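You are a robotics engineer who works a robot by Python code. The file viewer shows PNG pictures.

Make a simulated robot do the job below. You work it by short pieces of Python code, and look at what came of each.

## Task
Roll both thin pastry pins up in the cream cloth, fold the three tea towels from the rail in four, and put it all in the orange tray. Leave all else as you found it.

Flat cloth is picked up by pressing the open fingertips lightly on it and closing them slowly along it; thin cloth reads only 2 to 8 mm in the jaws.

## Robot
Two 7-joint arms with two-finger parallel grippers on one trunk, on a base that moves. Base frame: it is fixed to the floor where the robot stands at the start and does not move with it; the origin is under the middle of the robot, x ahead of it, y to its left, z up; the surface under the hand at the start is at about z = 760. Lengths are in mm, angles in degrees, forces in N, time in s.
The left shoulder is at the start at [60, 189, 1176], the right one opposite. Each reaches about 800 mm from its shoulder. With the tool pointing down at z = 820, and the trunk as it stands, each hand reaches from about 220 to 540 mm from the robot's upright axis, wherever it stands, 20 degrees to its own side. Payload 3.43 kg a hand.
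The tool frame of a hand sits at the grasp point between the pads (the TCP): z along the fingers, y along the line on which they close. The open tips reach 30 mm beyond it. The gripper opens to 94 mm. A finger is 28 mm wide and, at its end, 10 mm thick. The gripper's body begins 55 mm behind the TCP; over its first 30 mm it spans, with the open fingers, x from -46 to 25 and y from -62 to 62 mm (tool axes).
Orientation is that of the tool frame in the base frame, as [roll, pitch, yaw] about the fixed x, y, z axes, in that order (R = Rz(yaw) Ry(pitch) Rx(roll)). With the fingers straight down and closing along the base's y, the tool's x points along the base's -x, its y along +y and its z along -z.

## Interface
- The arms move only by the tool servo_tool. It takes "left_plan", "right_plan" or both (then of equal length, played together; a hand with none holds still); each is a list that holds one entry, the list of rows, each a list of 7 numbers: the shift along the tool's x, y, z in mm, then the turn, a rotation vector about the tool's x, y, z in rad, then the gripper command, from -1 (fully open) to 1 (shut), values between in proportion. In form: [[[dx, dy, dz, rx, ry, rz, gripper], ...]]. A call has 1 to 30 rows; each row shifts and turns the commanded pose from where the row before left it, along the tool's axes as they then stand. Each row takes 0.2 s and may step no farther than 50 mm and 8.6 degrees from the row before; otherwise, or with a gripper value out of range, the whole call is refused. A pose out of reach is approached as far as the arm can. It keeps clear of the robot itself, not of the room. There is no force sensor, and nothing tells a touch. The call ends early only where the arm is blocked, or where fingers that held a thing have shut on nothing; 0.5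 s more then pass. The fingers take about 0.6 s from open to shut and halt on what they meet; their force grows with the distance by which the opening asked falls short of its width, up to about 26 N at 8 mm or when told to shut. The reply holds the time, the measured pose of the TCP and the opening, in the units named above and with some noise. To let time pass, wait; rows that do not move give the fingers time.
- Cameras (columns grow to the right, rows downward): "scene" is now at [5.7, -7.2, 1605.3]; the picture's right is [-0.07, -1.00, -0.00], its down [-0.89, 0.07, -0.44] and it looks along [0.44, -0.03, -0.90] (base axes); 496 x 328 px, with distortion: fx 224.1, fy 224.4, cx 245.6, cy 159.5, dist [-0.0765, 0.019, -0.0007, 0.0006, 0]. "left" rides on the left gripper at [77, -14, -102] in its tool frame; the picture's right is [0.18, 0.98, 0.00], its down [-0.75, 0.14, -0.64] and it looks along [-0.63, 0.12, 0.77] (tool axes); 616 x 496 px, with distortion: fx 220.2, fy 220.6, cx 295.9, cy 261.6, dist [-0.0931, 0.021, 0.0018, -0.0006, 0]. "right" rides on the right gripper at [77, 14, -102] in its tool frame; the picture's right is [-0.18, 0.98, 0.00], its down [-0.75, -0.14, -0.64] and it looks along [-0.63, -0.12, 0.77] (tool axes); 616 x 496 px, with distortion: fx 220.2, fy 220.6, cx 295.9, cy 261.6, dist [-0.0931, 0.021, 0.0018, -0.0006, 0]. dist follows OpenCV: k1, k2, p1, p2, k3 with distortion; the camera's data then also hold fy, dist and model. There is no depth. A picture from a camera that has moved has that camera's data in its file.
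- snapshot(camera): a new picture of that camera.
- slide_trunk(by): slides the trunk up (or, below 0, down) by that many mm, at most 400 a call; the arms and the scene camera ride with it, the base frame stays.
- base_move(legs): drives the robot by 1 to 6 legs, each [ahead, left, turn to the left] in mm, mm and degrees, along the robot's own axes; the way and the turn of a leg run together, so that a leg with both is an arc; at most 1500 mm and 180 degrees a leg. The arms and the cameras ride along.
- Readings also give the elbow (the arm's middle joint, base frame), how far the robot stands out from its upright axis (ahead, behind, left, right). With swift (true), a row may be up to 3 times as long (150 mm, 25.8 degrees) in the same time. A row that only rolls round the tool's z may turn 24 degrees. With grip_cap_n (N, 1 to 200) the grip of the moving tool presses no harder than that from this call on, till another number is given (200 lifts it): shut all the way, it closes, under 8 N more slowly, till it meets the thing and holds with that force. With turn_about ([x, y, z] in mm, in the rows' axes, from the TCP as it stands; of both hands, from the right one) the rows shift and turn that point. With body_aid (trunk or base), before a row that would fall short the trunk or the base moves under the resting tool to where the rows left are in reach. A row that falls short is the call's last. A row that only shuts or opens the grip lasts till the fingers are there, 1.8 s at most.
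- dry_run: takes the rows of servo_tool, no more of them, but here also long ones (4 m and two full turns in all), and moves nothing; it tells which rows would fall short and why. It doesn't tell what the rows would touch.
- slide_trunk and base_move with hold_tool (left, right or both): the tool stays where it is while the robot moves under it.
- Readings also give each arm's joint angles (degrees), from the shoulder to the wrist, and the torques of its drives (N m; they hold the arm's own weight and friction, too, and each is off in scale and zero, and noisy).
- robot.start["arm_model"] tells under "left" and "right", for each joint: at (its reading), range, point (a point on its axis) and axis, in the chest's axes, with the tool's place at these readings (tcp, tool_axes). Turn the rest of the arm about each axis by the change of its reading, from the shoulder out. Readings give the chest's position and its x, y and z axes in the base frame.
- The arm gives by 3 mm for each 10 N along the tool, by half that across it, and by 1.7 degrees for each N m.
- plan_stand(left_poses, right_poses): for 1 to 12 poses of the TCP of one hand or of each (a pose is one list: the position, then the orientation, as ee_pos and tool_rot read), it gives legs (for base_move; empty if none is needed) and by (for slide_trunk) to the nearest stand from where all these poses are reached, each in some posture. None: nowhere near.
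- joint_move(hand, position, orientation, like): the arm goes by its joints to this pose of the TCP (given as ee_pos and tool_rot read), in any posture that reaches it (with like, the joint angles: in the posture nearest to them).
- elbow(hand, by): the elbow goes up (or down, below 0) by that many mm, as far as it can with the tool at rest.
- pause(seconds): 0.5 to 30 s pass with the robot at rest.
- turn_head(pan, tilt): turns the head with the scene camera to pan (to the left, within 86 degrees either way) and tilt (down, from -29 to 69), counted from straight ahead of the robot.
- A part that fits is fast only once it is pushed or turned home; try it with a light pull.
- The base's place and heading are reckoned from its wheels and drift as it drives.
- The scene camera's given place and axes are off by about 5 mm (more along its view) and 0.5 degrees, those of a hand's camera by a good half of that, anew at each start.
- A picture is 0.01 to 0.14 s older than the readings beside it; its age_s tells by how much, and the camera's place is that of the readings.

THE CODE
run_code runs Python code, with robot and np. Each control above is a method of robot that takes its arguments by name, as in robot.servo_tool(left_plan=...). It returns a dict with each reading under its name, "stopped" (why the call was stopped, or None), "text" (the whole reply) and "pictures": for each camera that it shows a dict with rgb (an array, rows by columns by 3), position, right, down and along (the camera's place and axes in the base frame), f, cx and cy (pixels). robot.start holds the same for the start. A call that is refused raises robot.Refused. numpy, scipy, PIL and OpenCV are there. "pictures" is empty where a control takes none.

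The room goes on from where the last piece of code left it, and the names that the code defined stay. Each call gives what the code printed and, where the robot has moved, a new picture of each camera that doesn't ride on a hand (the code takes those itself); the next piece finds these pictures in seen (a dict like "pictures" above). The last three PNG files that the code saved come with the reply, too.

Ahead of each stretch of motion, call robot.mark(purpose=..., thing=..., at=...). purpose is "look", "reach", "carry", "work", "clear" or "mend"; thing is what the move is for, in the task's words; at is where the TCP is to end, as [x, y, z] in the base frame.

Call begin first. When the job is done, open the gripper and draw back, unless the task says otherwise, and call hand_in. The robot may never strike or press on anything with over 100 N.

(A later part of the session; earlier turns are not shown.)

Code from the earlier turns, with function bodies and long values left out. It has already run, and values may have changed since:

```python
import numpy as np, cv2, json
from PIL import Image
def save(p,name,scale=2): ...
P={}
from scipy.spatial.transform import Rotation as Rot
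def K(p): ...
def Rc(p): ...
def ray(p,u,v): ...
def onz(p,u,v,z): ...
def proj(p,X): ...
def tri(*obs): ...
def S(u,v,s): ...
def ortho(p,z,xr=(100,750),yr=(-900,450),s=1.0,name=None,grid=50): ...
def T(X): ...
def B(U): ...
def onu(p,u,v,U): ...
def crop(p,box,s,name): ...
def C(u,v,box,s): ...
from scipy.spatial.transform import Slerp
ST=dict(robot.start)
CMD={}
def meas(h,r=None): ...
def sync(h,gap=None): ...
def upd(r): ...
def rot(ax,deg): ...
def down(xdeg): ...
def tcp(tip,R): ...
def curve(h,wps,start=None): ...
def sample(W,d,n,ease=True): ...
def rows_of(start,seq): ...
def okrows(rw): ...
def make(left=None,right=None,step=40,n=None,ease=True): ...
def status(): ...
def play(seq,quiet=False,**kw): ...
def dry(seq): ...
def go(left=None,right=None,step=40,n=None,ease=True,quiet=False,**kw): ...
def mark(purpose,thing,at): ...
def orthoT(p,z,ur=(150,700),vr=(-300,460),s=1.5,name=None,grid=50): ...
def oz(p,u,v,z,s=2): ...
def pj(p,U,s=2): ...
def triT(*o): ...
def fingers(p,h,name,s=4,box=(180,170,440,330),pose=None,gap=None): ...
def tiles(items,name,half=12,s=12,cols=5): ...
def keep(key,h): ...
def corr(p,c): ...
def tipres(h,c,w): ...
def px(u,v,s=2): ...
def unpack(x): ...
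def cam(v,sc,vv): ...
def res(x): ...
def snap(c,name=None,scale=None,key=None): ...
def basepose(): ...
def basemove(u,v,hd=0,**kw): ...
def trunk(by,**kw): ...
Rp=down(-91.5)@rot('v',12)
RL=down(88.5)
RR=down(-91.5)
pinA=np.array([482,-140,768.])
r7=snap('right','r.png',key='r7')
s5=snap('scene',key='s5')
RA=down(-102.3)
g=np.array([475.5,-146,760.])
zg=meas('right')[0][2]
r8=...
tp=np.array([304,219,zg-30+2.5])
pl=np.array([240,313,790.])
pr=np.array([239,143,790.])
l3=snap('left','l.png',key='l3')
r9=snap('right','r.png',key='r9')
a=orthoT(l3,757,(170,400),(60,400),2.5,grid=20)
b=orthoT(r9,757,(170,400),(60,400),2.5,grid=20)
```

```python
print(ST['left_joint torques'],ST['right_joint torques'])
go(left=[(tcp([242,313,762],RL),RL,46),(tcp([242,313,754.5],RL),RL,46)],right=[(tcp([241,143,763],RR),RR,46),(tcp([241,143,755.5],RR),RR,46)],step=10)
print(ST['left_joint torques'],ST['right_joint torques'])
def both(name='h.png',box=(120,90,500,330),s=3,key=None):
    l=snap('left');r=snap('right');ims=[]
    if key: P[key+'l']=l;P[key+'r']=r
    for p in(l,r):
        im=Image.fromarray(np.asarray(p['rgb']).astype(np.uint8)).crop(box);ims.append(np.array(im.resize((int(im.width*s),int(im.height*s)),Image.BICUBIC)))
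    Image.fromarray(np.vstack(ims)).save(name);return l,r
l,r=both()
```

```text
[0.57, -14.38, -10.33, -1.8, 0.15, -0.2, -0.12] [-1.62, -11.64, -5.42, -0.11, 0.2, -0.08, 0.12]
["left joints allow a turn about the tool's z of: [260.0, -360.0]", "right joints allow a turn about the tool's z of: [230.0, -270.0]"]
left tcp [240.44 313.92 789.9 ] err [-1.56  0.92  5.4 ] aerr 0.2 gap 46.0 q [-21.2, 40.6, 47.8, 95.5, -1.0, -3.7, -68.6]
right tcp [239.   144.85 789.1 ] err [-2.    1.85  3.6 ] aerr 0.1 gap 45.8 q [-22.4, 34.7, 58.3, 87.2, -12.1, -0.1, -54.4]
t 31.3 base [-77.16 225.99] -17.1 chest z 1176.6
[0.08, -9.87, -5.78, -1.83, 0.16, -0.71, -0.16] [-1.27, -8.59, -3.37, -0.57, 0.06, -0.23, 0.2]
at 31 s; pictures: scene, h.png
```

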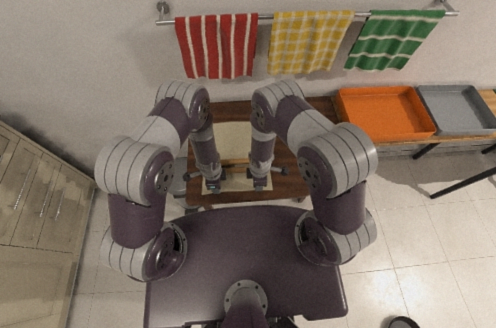

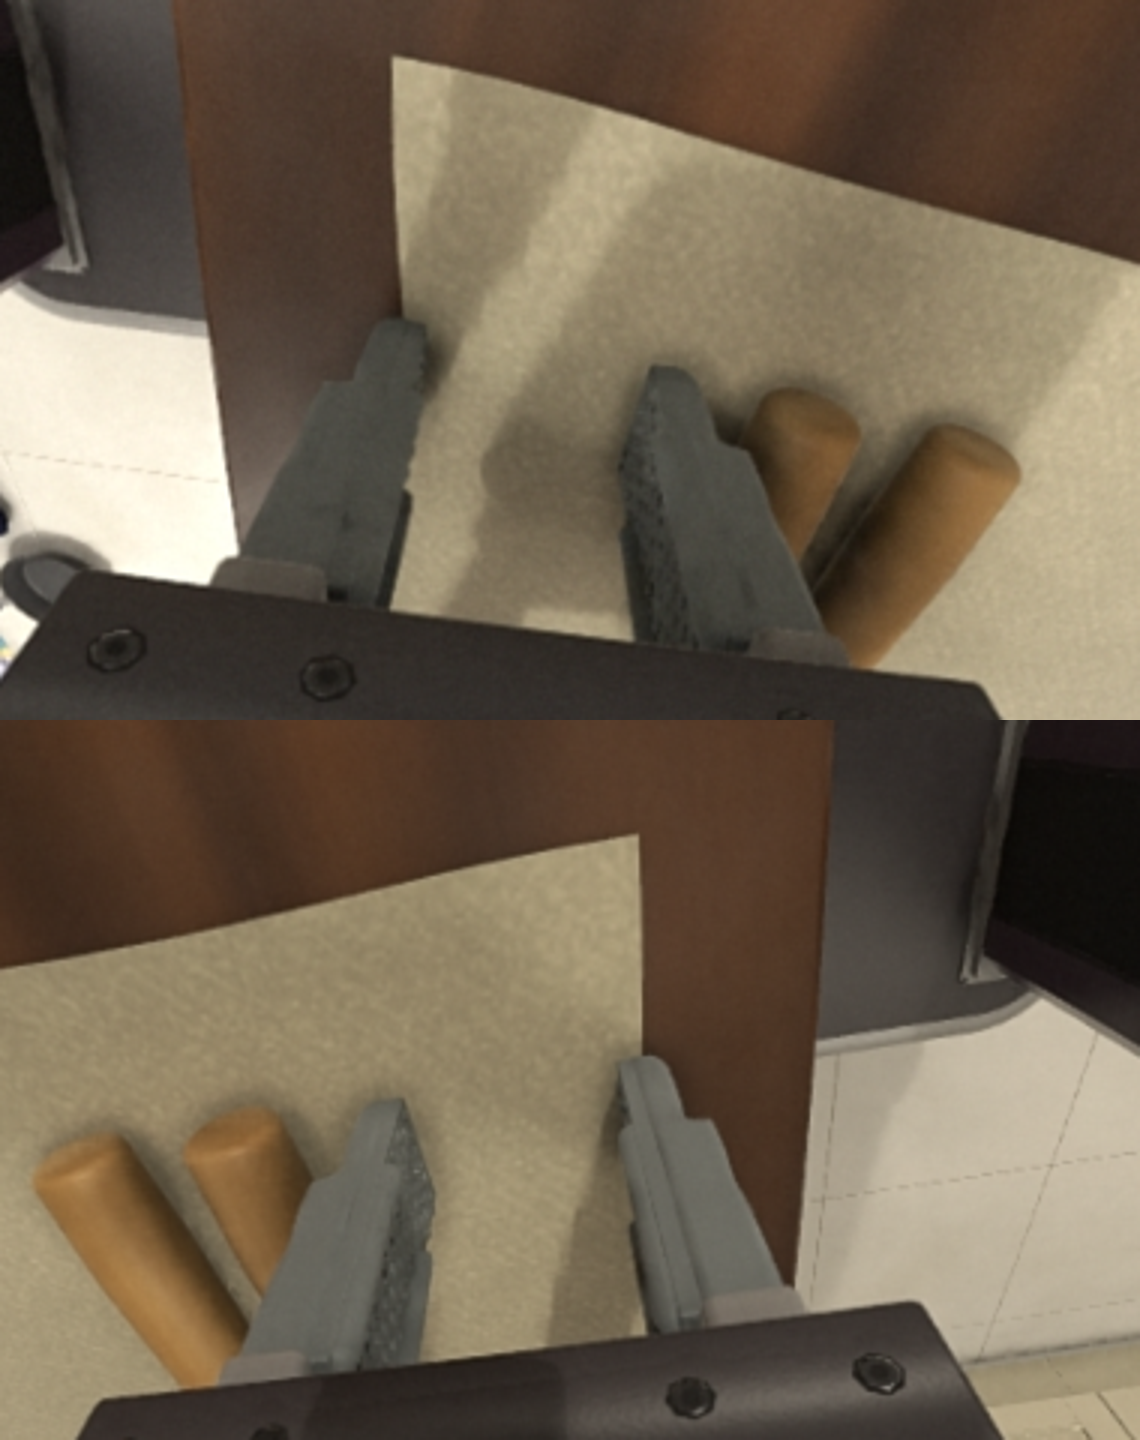

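```python
mark('work','cream cloth',tcp([262,143,757],RR))
def lin(h,p1,g1,n,R1=None,z0=None):
    p0,R0,g0=CMD[h];p0=p0.copy()
    if z0 is not None: p0[2]=z0
    R1=R0 if R1 is None else R1
    Rs=Slerp([0,1],Rot.from_matrix([R0,R1]))
    return [[p0+(np.array(p1)-p0)*t,Rs(t).as_matrix(),g0+(g1-g0)*t] for t in (np.arange(n)+1)/n]
seq={'left':lin('left',[263,313,786.8],0,9,z0=786.8),'right':lin('right',[262,143,787.2],0,9,z0=787.2)}
for h in seq: seq[h]+=[seq[h][-1]]*2
play(seq)
l,r=both()
```

```text
["left joints allow a turn about the tool's z of: [260.0, -360.0]", "right joints allow a turn about the tool's z of: [240.0, -260.0]"]
left tcp [261.01 314.9  789.9 ] err [-1.99  1.9   3.1 ] aerr 0.1 gap 8.2 q [-19.7, 44.2, 44.0, 93.5, 2.1, -1.7, -73.2]
right tcp [259.2  144.99 788.9 ] err [-2.8   1.99  1.7 ] aerr 0.3 gap 2.0 q [-21.3, 39.1, 53.5, 85.9, -11.0, 1.4, -56.8]
t 33.6 base [-77.07 226.02] -17.1 chest z 1182.1
at 34 s; pictures: scene, h.png
```

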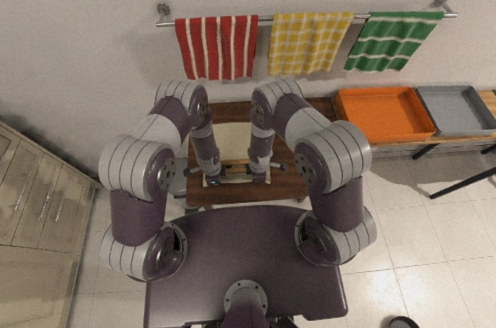

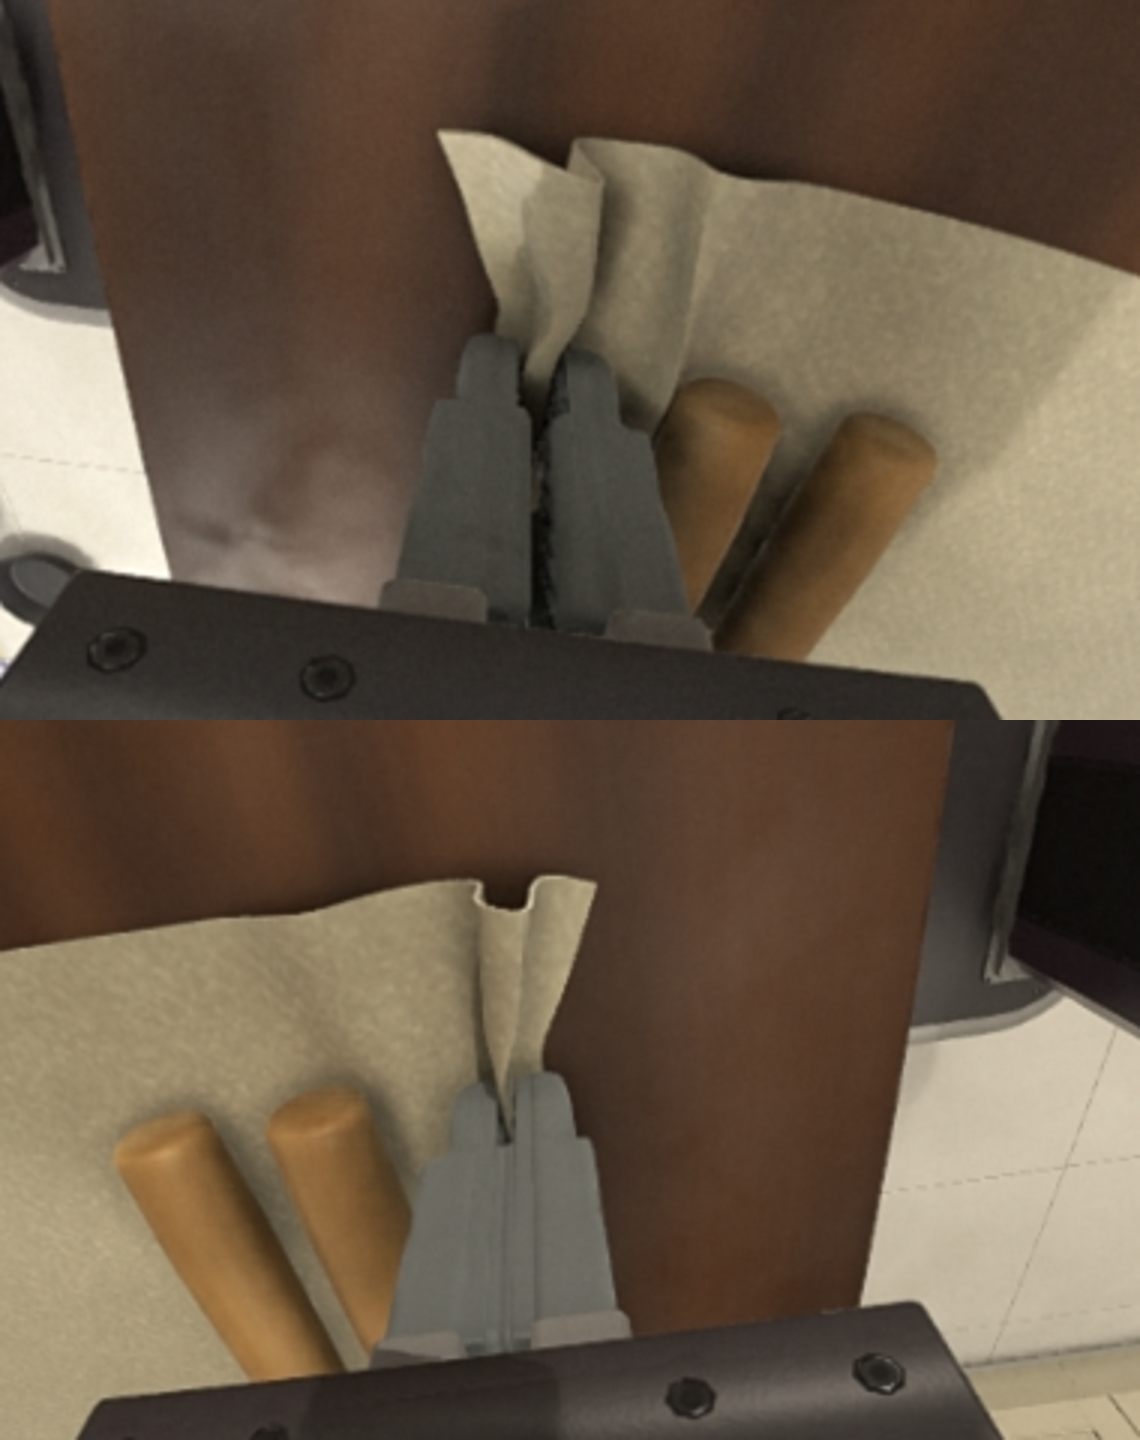

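```python
def pair(pts,vl=313,vr=143,du=1):
    L=[];R=[]
    for u,z,a,g in pts:
        Q=rot(rot('z',-1.5)@np.array([0,1.,0]),a)
        L.append((tcp([u+du,vl,z],Q@RL),Q@RL,g));R.append((tcp([u,vr,z],Q@RR),Q@RR,g))
    return dict(left=L,right=R)
mark('work','cream cloth',tcp([335,143,797],RR))
seq=make(**pair([(266,779,2,0),(288,795,8,0),(335,798,20,0)]),step=11)
if 'every row' in dry(seq): play(seq)
l,r=both()
```

```text
12 rows: every row is in reach
["left joints allow a turn about the tool's z of: [90.0, -250.0]", "right joints allow a turn about the tool's z of: [250.0, -90.0]"]
left tcp [344.3  315.06 827.2 ] err [-1.96  2.33  1.01] aerr 0.2 gap 8.0 q [-13.1, 55.7, 28.9, 69.4, 5.7, 45.4, -82.6]
right tcp [344.01 144.56 826.7 ] err [-1.25  1.83  0.51] aerr 0.2 gap 2.0 q [-14.0, 56.9, 27.4, 69.4, 6.8, 45.7, -80.5]
t 36.6 base [-77.07 226.02] -17.1 chest z 1179.5
at 37 s; pictures: scene, h.png
```

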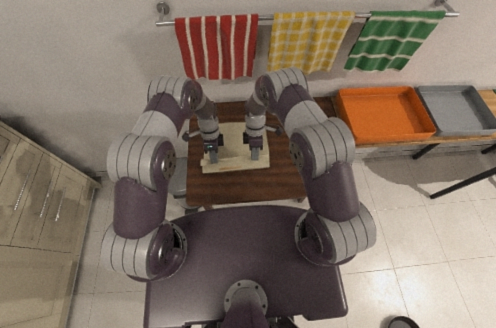

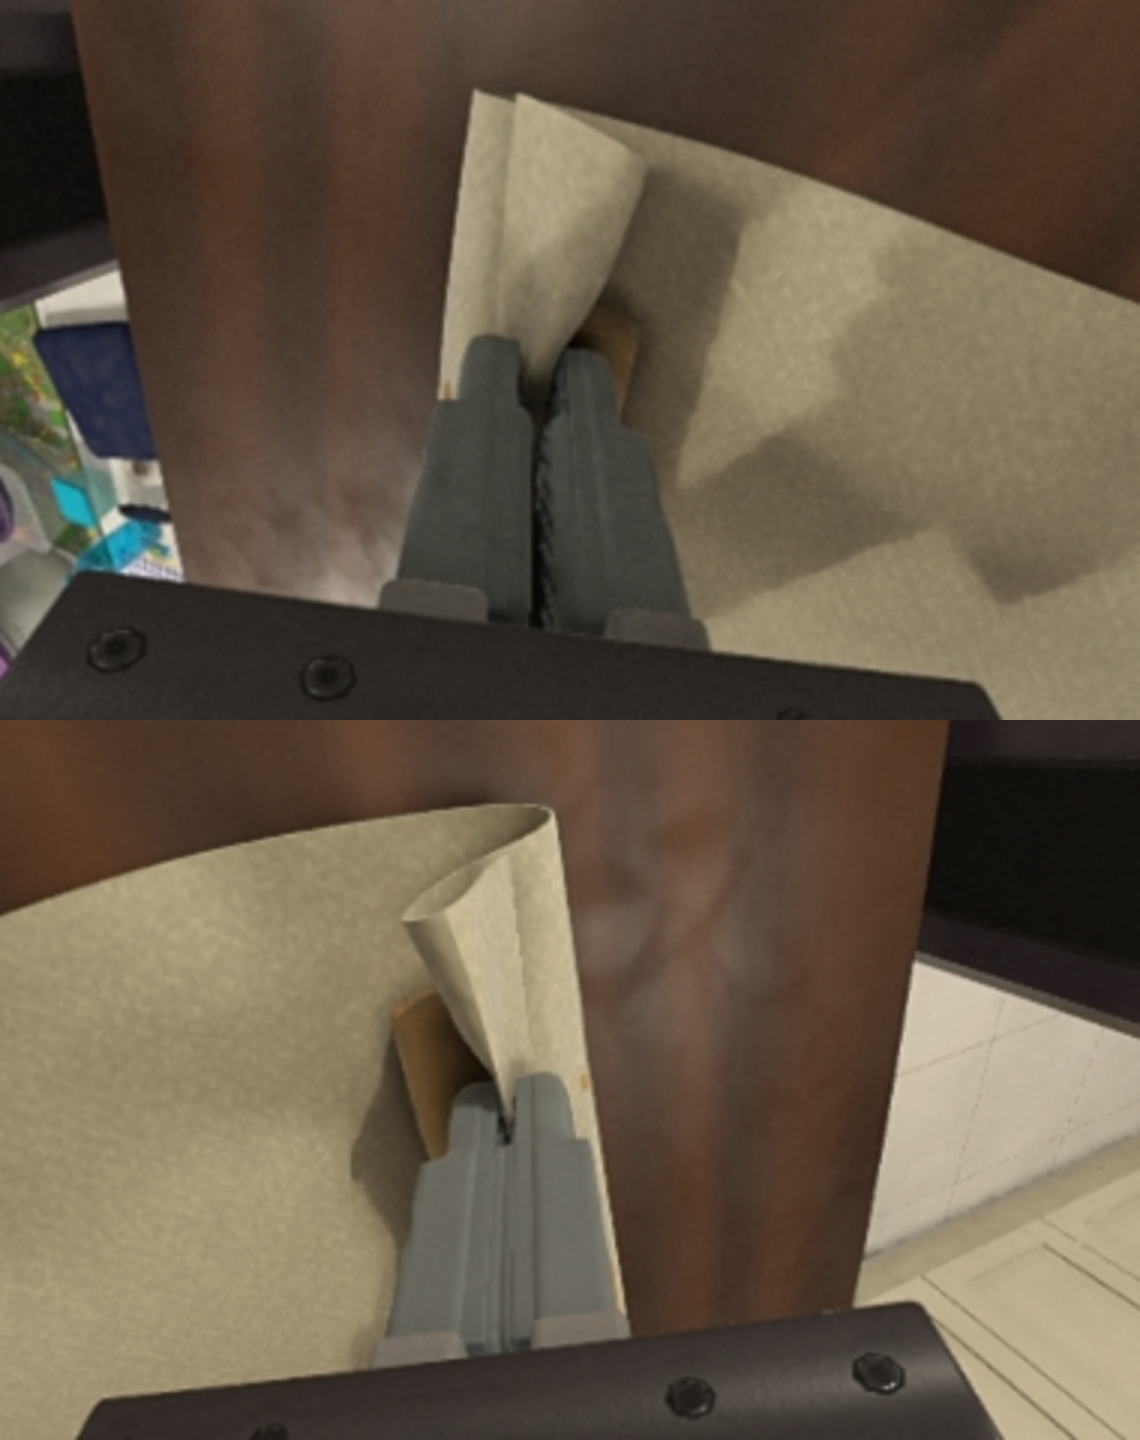

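```python
def ortho2(l,r,z,ur=(260,560),vr=(40,420),s=2.5,name='o1.png'):
    a=orthoT(l,z,ur,vr,s,grid=20);b=orthoT(r,z,ur,vr,s,grid=20);Image.fromarray(np.vstack([a,b])).save(name)
ortho2(l,r,772,(260,440))
s7=snap('scene',key='s7');orthoT(s7,772,(200,600),(40,420),2.5,'o2.png')
```

```text
at 37 s; pictures: o1.png, o2.png
```

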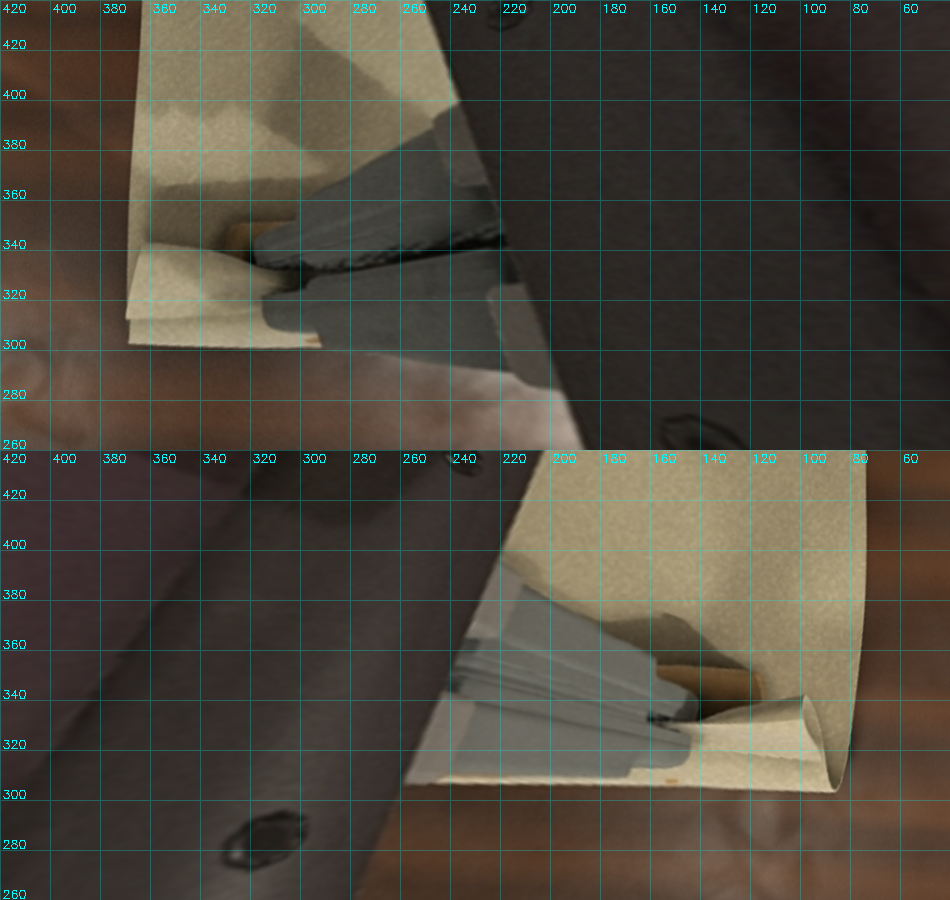

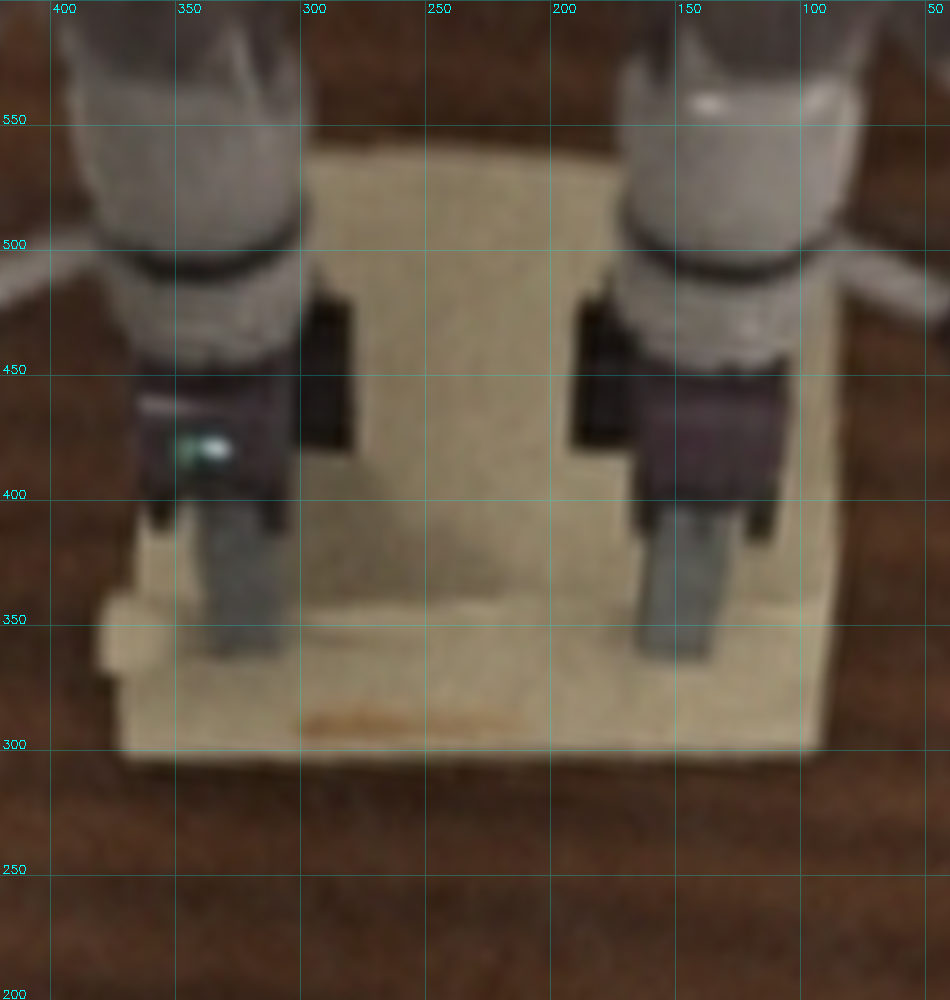

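```python
mark('work','cream cloth',tcp([366,143,785],RR))
seq=make(**pair([(352,793,29,0),(366,785,34,0)]),step=12)
if 'every row' in dry(seq):
    play(seq)
    l,r=both('h0.png')
```

```text
8 rows: left hand would fall short: row 5, 6, 7, 8 (row 5: joint 6 at its end (1 is at the shoulder); short by 6.0 mm and 2.0 degrees; no clear posture reaches the last pose from here; it does with the base 100.0 mm ahead and 0.0 to the left; it does with the tool turned by [-5.0, -14.0, 0.0] degrees about the base axes; with body_aid the robot looks for a place from which the rows are in reach)
right hand would fall short: row 4, 5, 6, 7, 8 (row 4: joint 6 at its end (1 is at the shoulder); short by 3.0 mm and 1.0 degrees; no clear posture reaches the last pose from here; it does with the base 100.0 mm ahead and 0.0 to the left; it does with the tool turned by [-5.0, -14.0, 0.0] degrees about the base axes; with body_aid the robot looks for a place from which the rows are in reach)
at 37 s; pictures: scene
```

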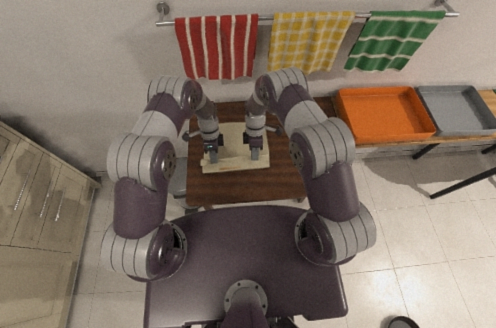

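```python
seq=make(**pair([(356,793,20,0),(374,784,19,0)]),step=11)
if 'every row' in dry(seq):
    play(seq)
    l,r=both('h0.png');ortho2(l,r,772,(280,460))
```

```text
5 rows: every row is in reach
["left joints allow a turn about the tool's z of: [90.0, -250.0]", "right joints allow a turn about the tool's z of: [250.0, -90.0]"]
left tcp [382.97 314.42 813.9 ] err [-1.79  1.67  1.53] aerr 0.1 gap 8.0 q [-12.1, 64.4, 23.7, 59.6, 4.7, 51.0, -82.4]
right tcp [382.72 144.86 812.4 ] err [-1.05  2.12  0.03] aerr 0.5 gap 2.0 q [-13.1, 65.4, 22.4, 59.7, 5.3, 50.8, -79.8]
t 38.2 base [-77.07 226.02] -17.1 chest z 1179.5
at 38 s; pictures: scene, h0.png, o1.png
```

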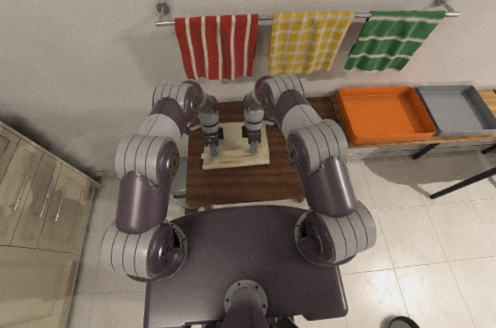

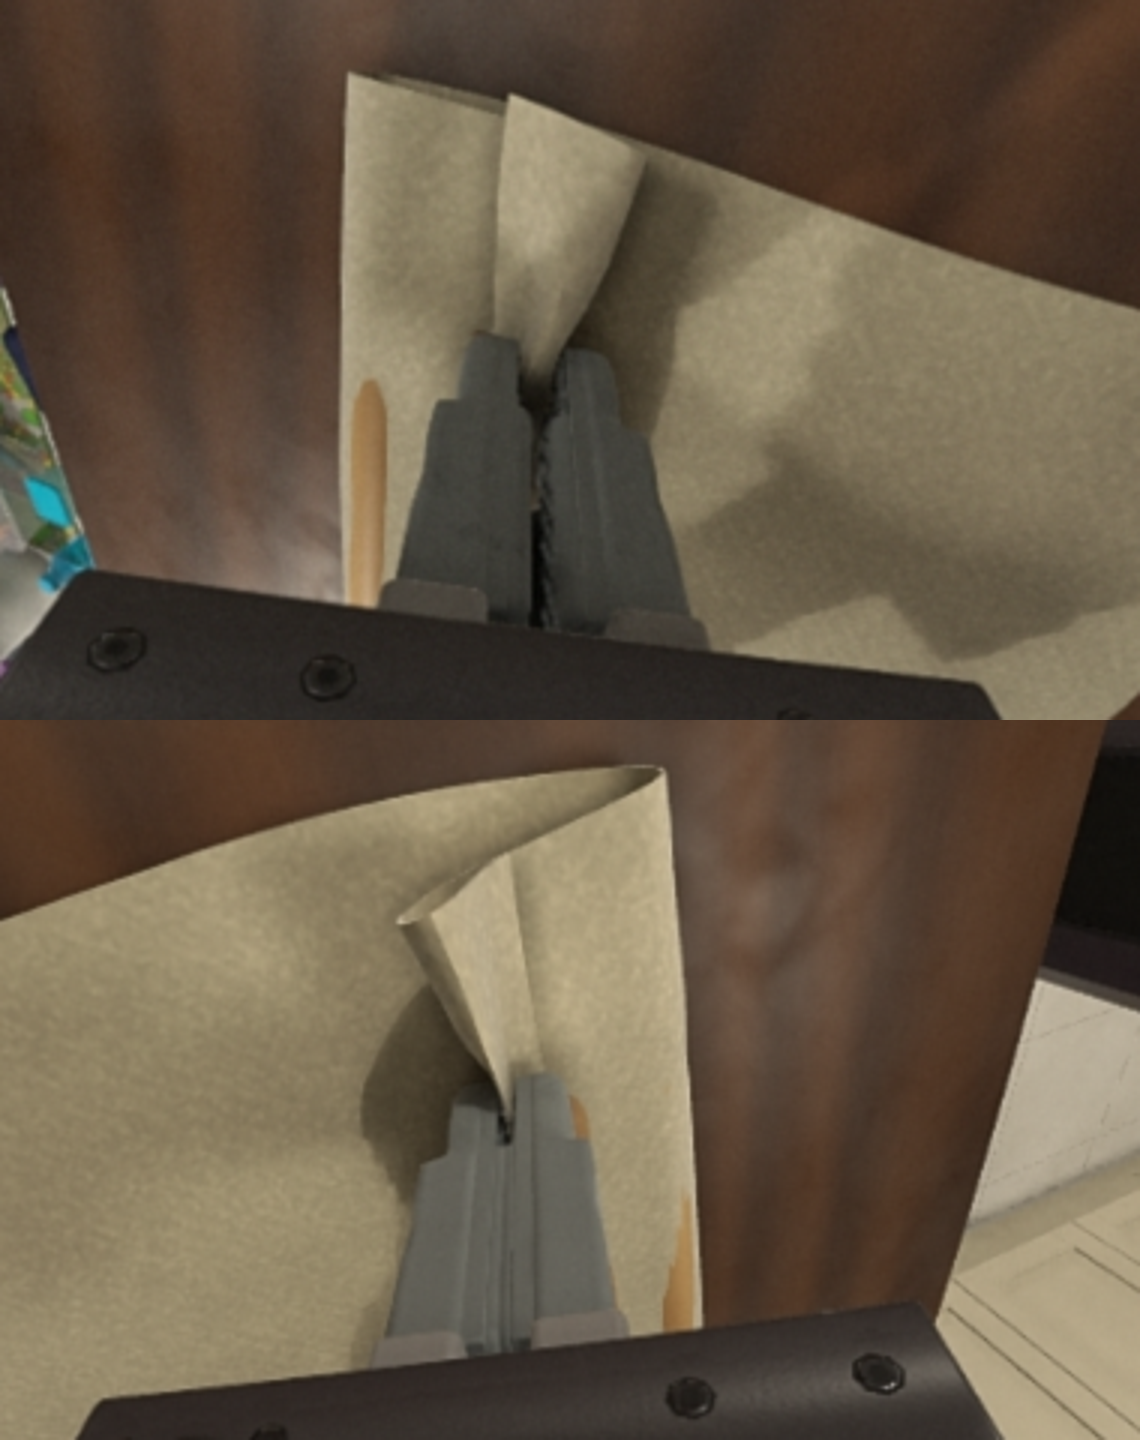

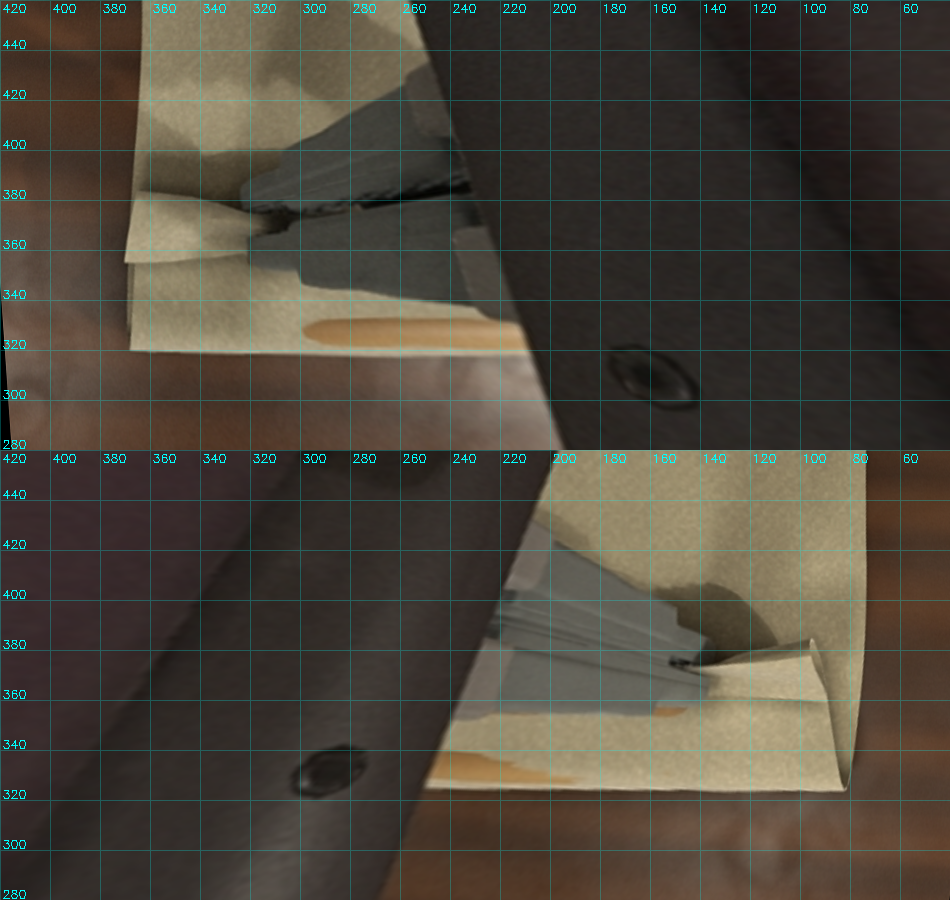

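```python
mark('work','cream cloth',tcp([325,143,812],RR))
go(**pair([(381,784,18,18)]),n=2,quiet=True)
go(**pair([(394,795,14,20),(385,818,9,18),(330,815,0,12)]),step=22)
l,r=both('h0.png');ortho2(l,r,772,(280,460))
s7=snap('scene',key='s7');orthoT(s7,772,(200,600),(40,420),2.5,'o2.png')
```

```text
["left joints allow a turn about the tool's z of: [90.0, -250.0]", "right joints allow a turn about the tool's z of: [250.0, -90.0]"]
["left joints allow a turn about the tool's z of: [90.0, -240.0]", "right joints allow a turn about the tool's z of: [240.0, -100.0]"]
left tcp [329.6  314.67 846.2 ] err [-1.4   1.67  1.2 ] aerr 0.2 gap 13.0 q [-15.9, 37.2, 41.0, 87.0, 0.8, 14.7, -76.0]
right tcp [328.72 145.14 845.2 ] err [-1.28  2.14  0.2 ] aerr 0.1 gap 12.7 q [-17.4, 38.4, 39.5, 87.3, -0.6, 14.7, -71.1]
t 40.7 base [-77.07 226.02] -17.1 chest z 1179.5
at 41 s; pictures: scene, h0.png, o1.png, o2.png
```

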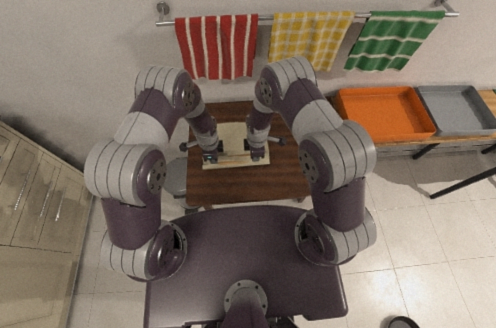

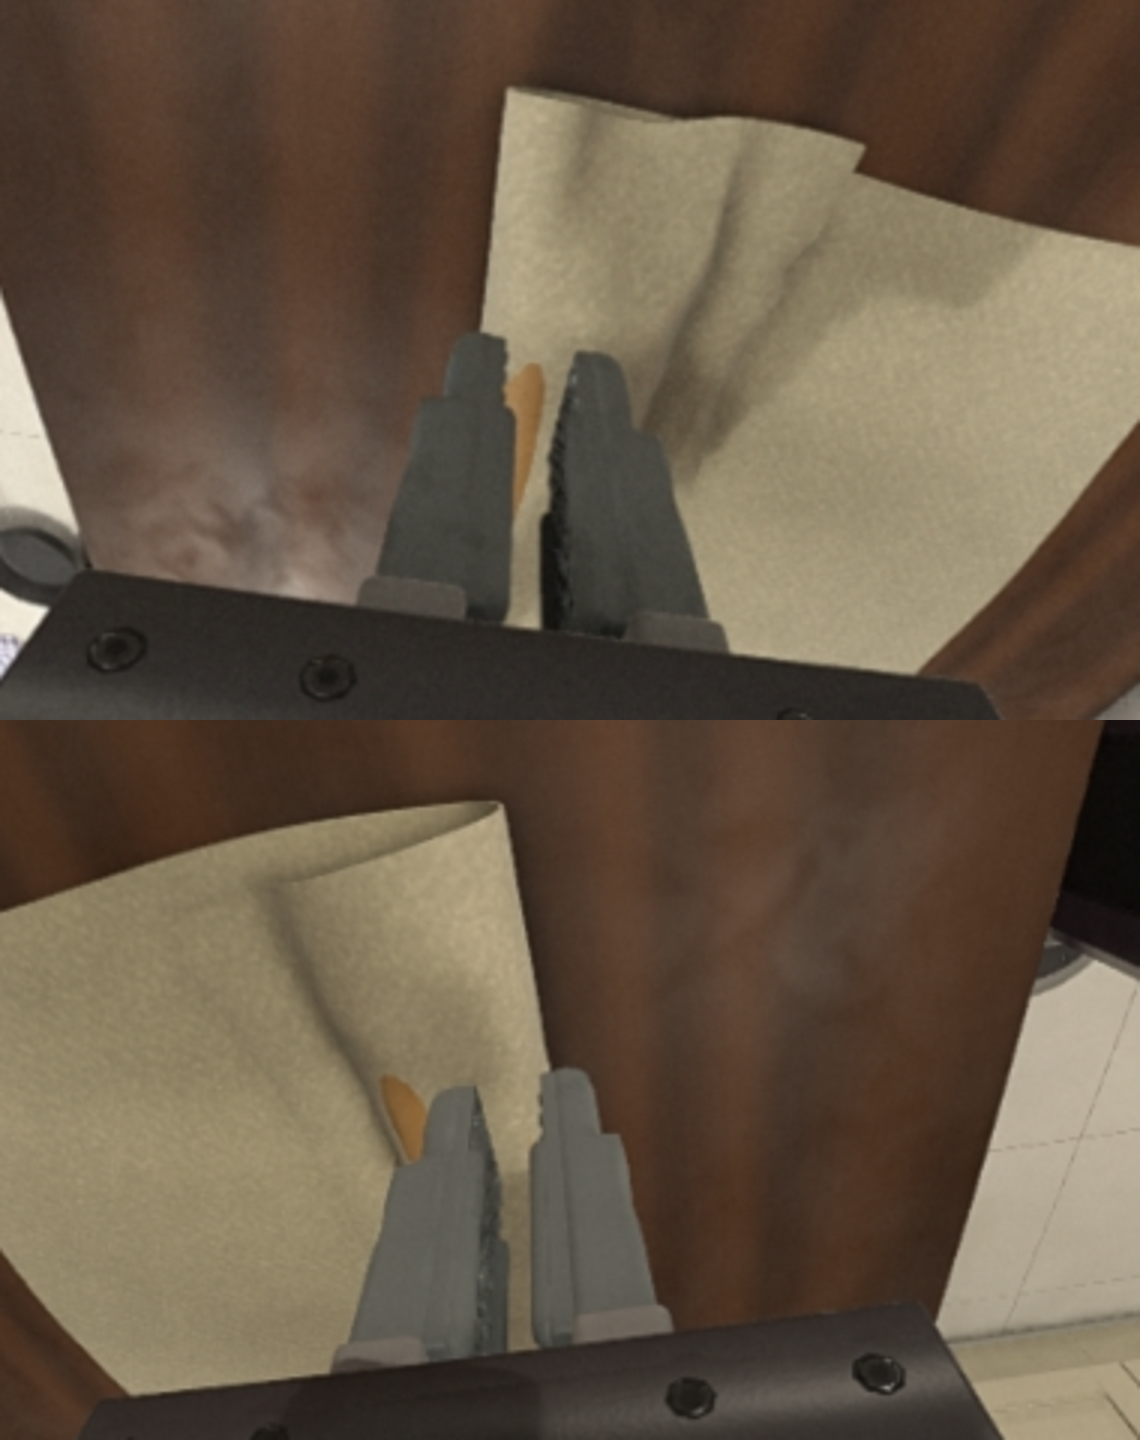

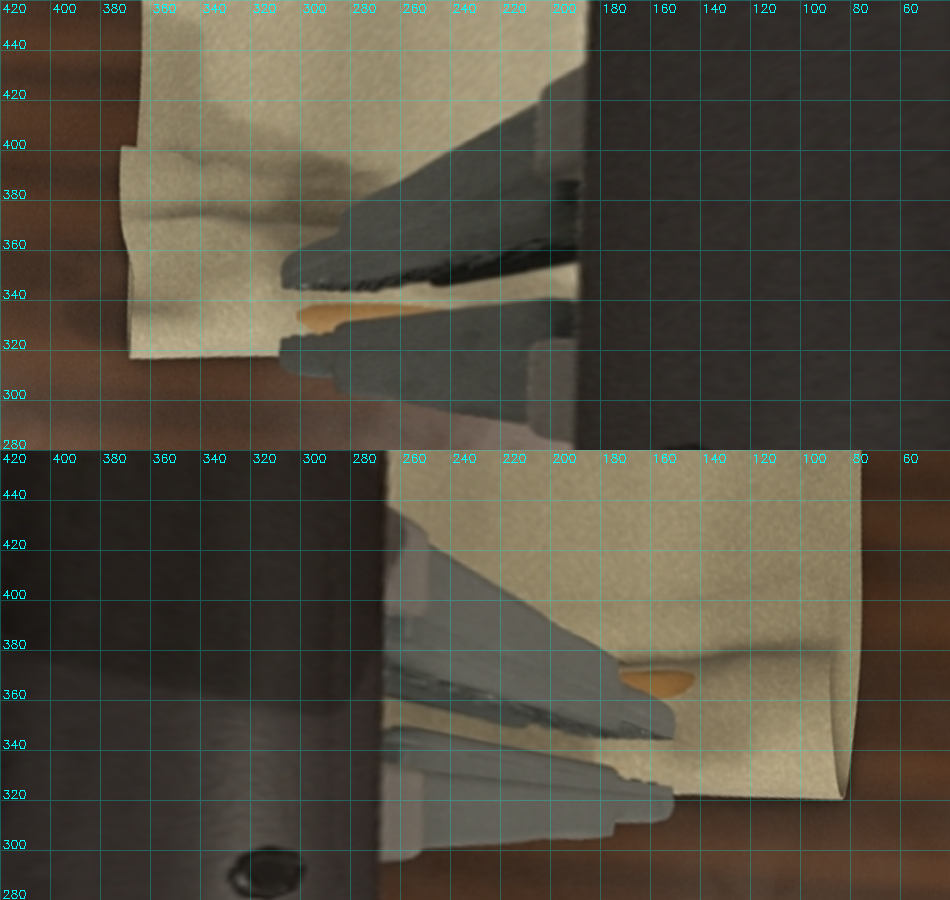

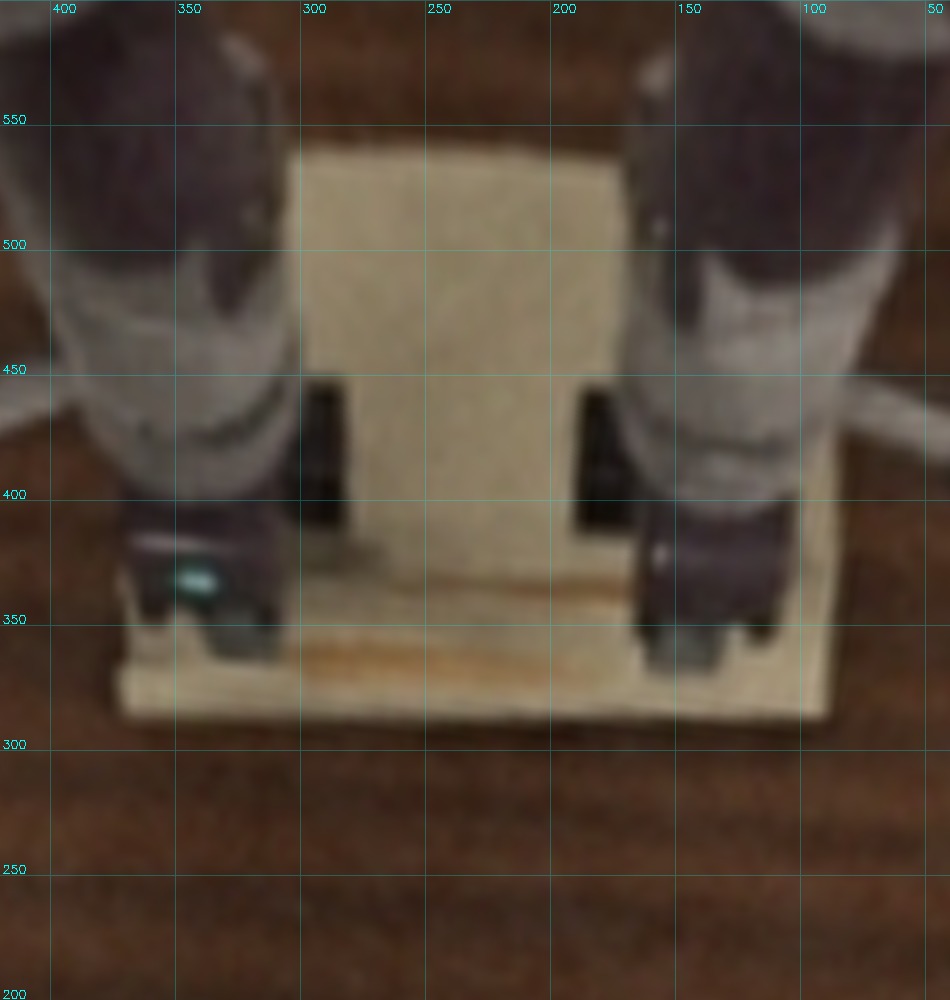

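```python
def pair(pts,vl=294,vr=160,du=2,dzl=-1):
    L=[];R=[]
    for u,z,a,g in pts:
        Q=rot(rot('z',-1.5)@np.array([0,1.,0]),a)
        L.append((tcp([u+du,vl,z+dzl],Q@RL),Q@RL,g));R.append((tcp([u,vr,z],Q@RR),Q@RR,g))
    return dict(left=L,right=R)
mark('work','cream cloth',tcp([415,160,783],RR))
seq=make(**pair([(325,795,0,6),(325,783,0,6)],du=0),step=10)
if 'every row' in dry(seq): play(seq)
print(ST['left_joint torques'],ST['right_joint torques'])
l,r=both('h0.png')
```

```text
6 rows: every row is in reach
["left joints allow a turn about the tool's z of: [100.0, -240.0]", "right joints allow a turn about the tool's z of: [240.0, -100.0]"]
left tcp [323.17 295.56 813.  ] err [-1.83  1.56  1.  ] aerr 0.2 gap 6.1 q [-19.2, 43.0, 41.7, 83.1, 0.3, 12.1, -72.3]
right tcp [324.55 162.36 813.  ] err [-0.45  2.36  0.  ] aerr 0.2 gap 6.1 q [-20.2, 44.2, 39.9, 83.2, -1.1, 12.7, -67.7]
t 42.7 base [-77.07 226.02] -17.1 chest z 1179.6
[0.42, -17.61, -11.94, -2.84, 0.13, -0.24, -0.22] [-1.36, -14.73, -6.64, -1.17, 0.07, -0.1, 0.2]
at 43 s; pictures: scene, h0.png
```

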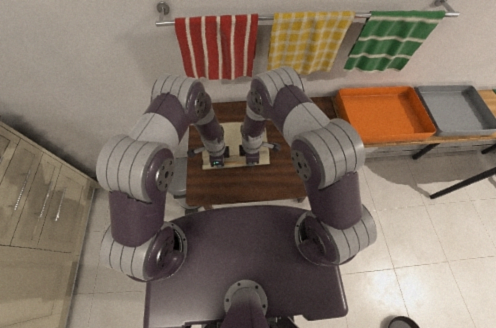

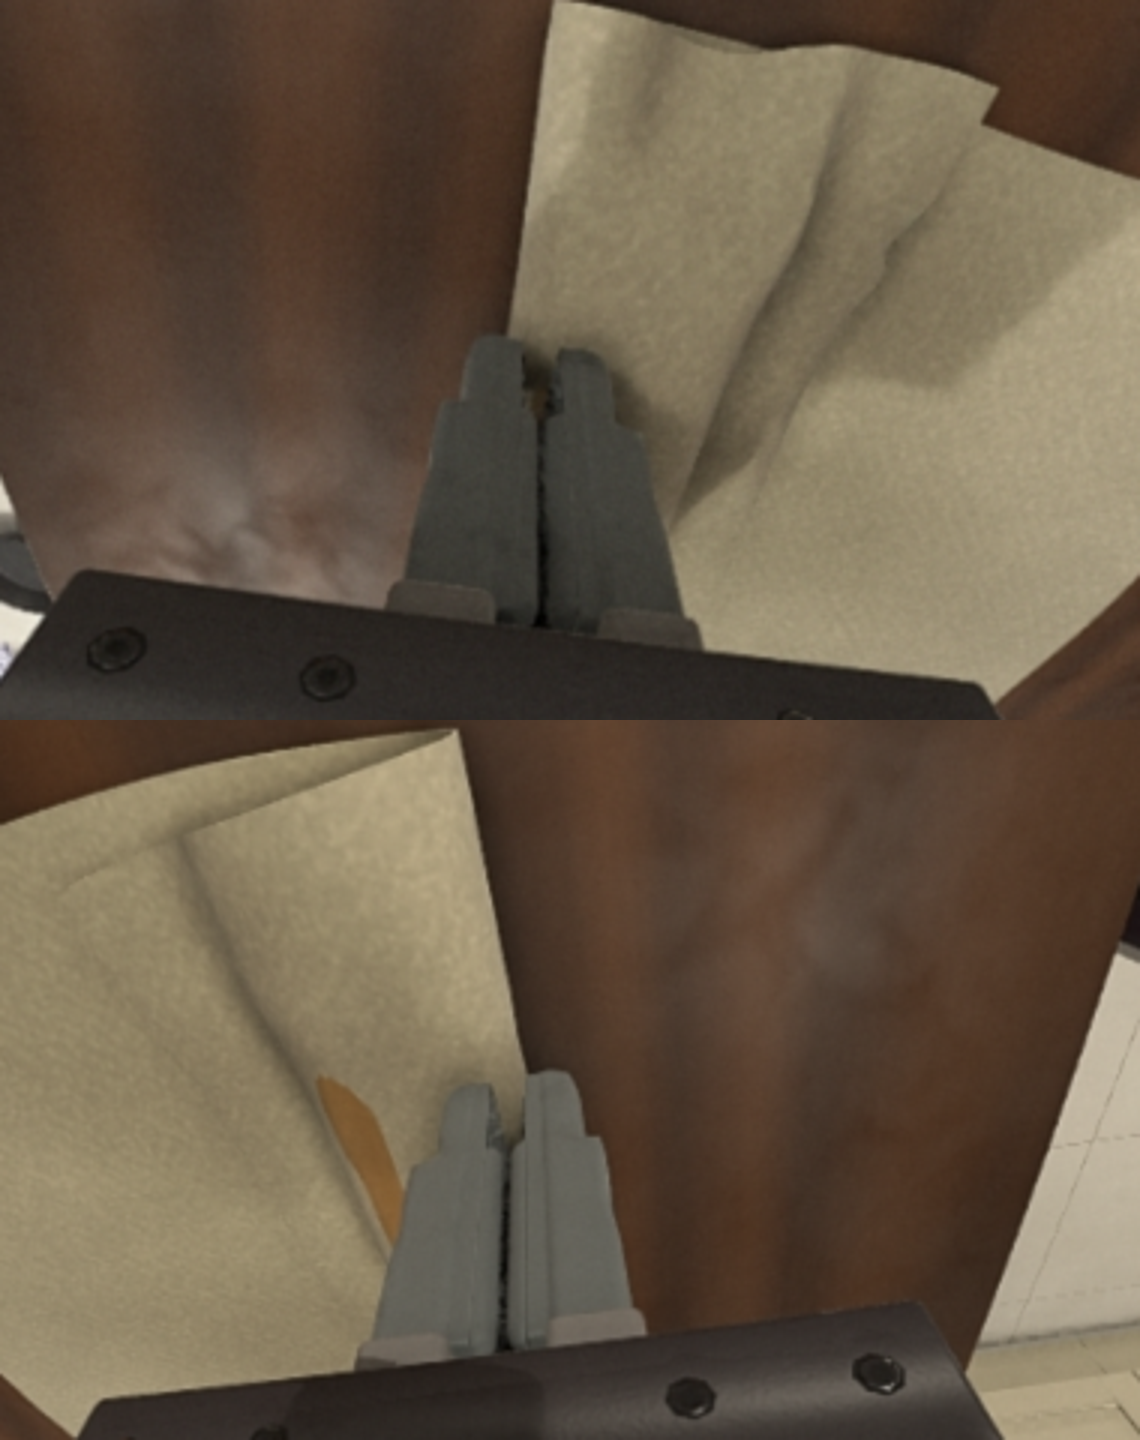

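```python
def tq(): print('tq',ST['left_joint torques'][1:4],ST['right_joint torques'][1:4])
go(**pair([(326,780.5,0,6)],du=1),n=1,quiet=True);print(meas('left')[0]-CMD['left'][0],meas('right')[0]-CMD['right'][0]);tq()
go(**pair([(362,780.5,0,6)],du=1),step=9);tq()
l,r=both('h0.png');ortho2(l,r,772,(280,460))
```

```text
["left joints allow a turn about the tool's z of: [100.0, -240.0]", "right joints allow a turn about the tool's z of: [240.0, -100.0]"]
[-2.21  1.72  2.4 ] [-0.35  2.17  2.4 ]
tq [-16.04, -11.53, -3.15] [-11.71, -4.44, 0.32]
["left joints allow a turn about the tool's z of: [90.0, -240.0]", "right joints allow a turn about the tool's z of: [240.0, -100.0]"]
left tcp [362.46 295.3  813.7 ] err [-0.54  1.3   4.2 ] aerr 0.3 gap 6.1 q [-17.2, 47.9, 37.4, 76.3, 0.5, 18.1, -74.3]
right tcp [361.58 161.65 812.7 ] err [-0.42  1.65  2.2 ] aerr 0.3 gap 6.1 q [-18.4, 49.2, 35.6, 76.5, -0.9, 18.8, -69.9]
t 44.7 base [-77.16 225.99] -17.1 chest z 1179.6
tq [-15.79, -8.83, -2.5] [-13.67, -5.24, -0.7]
at 45 s; pictures: scene, h0.png, o1.png
```

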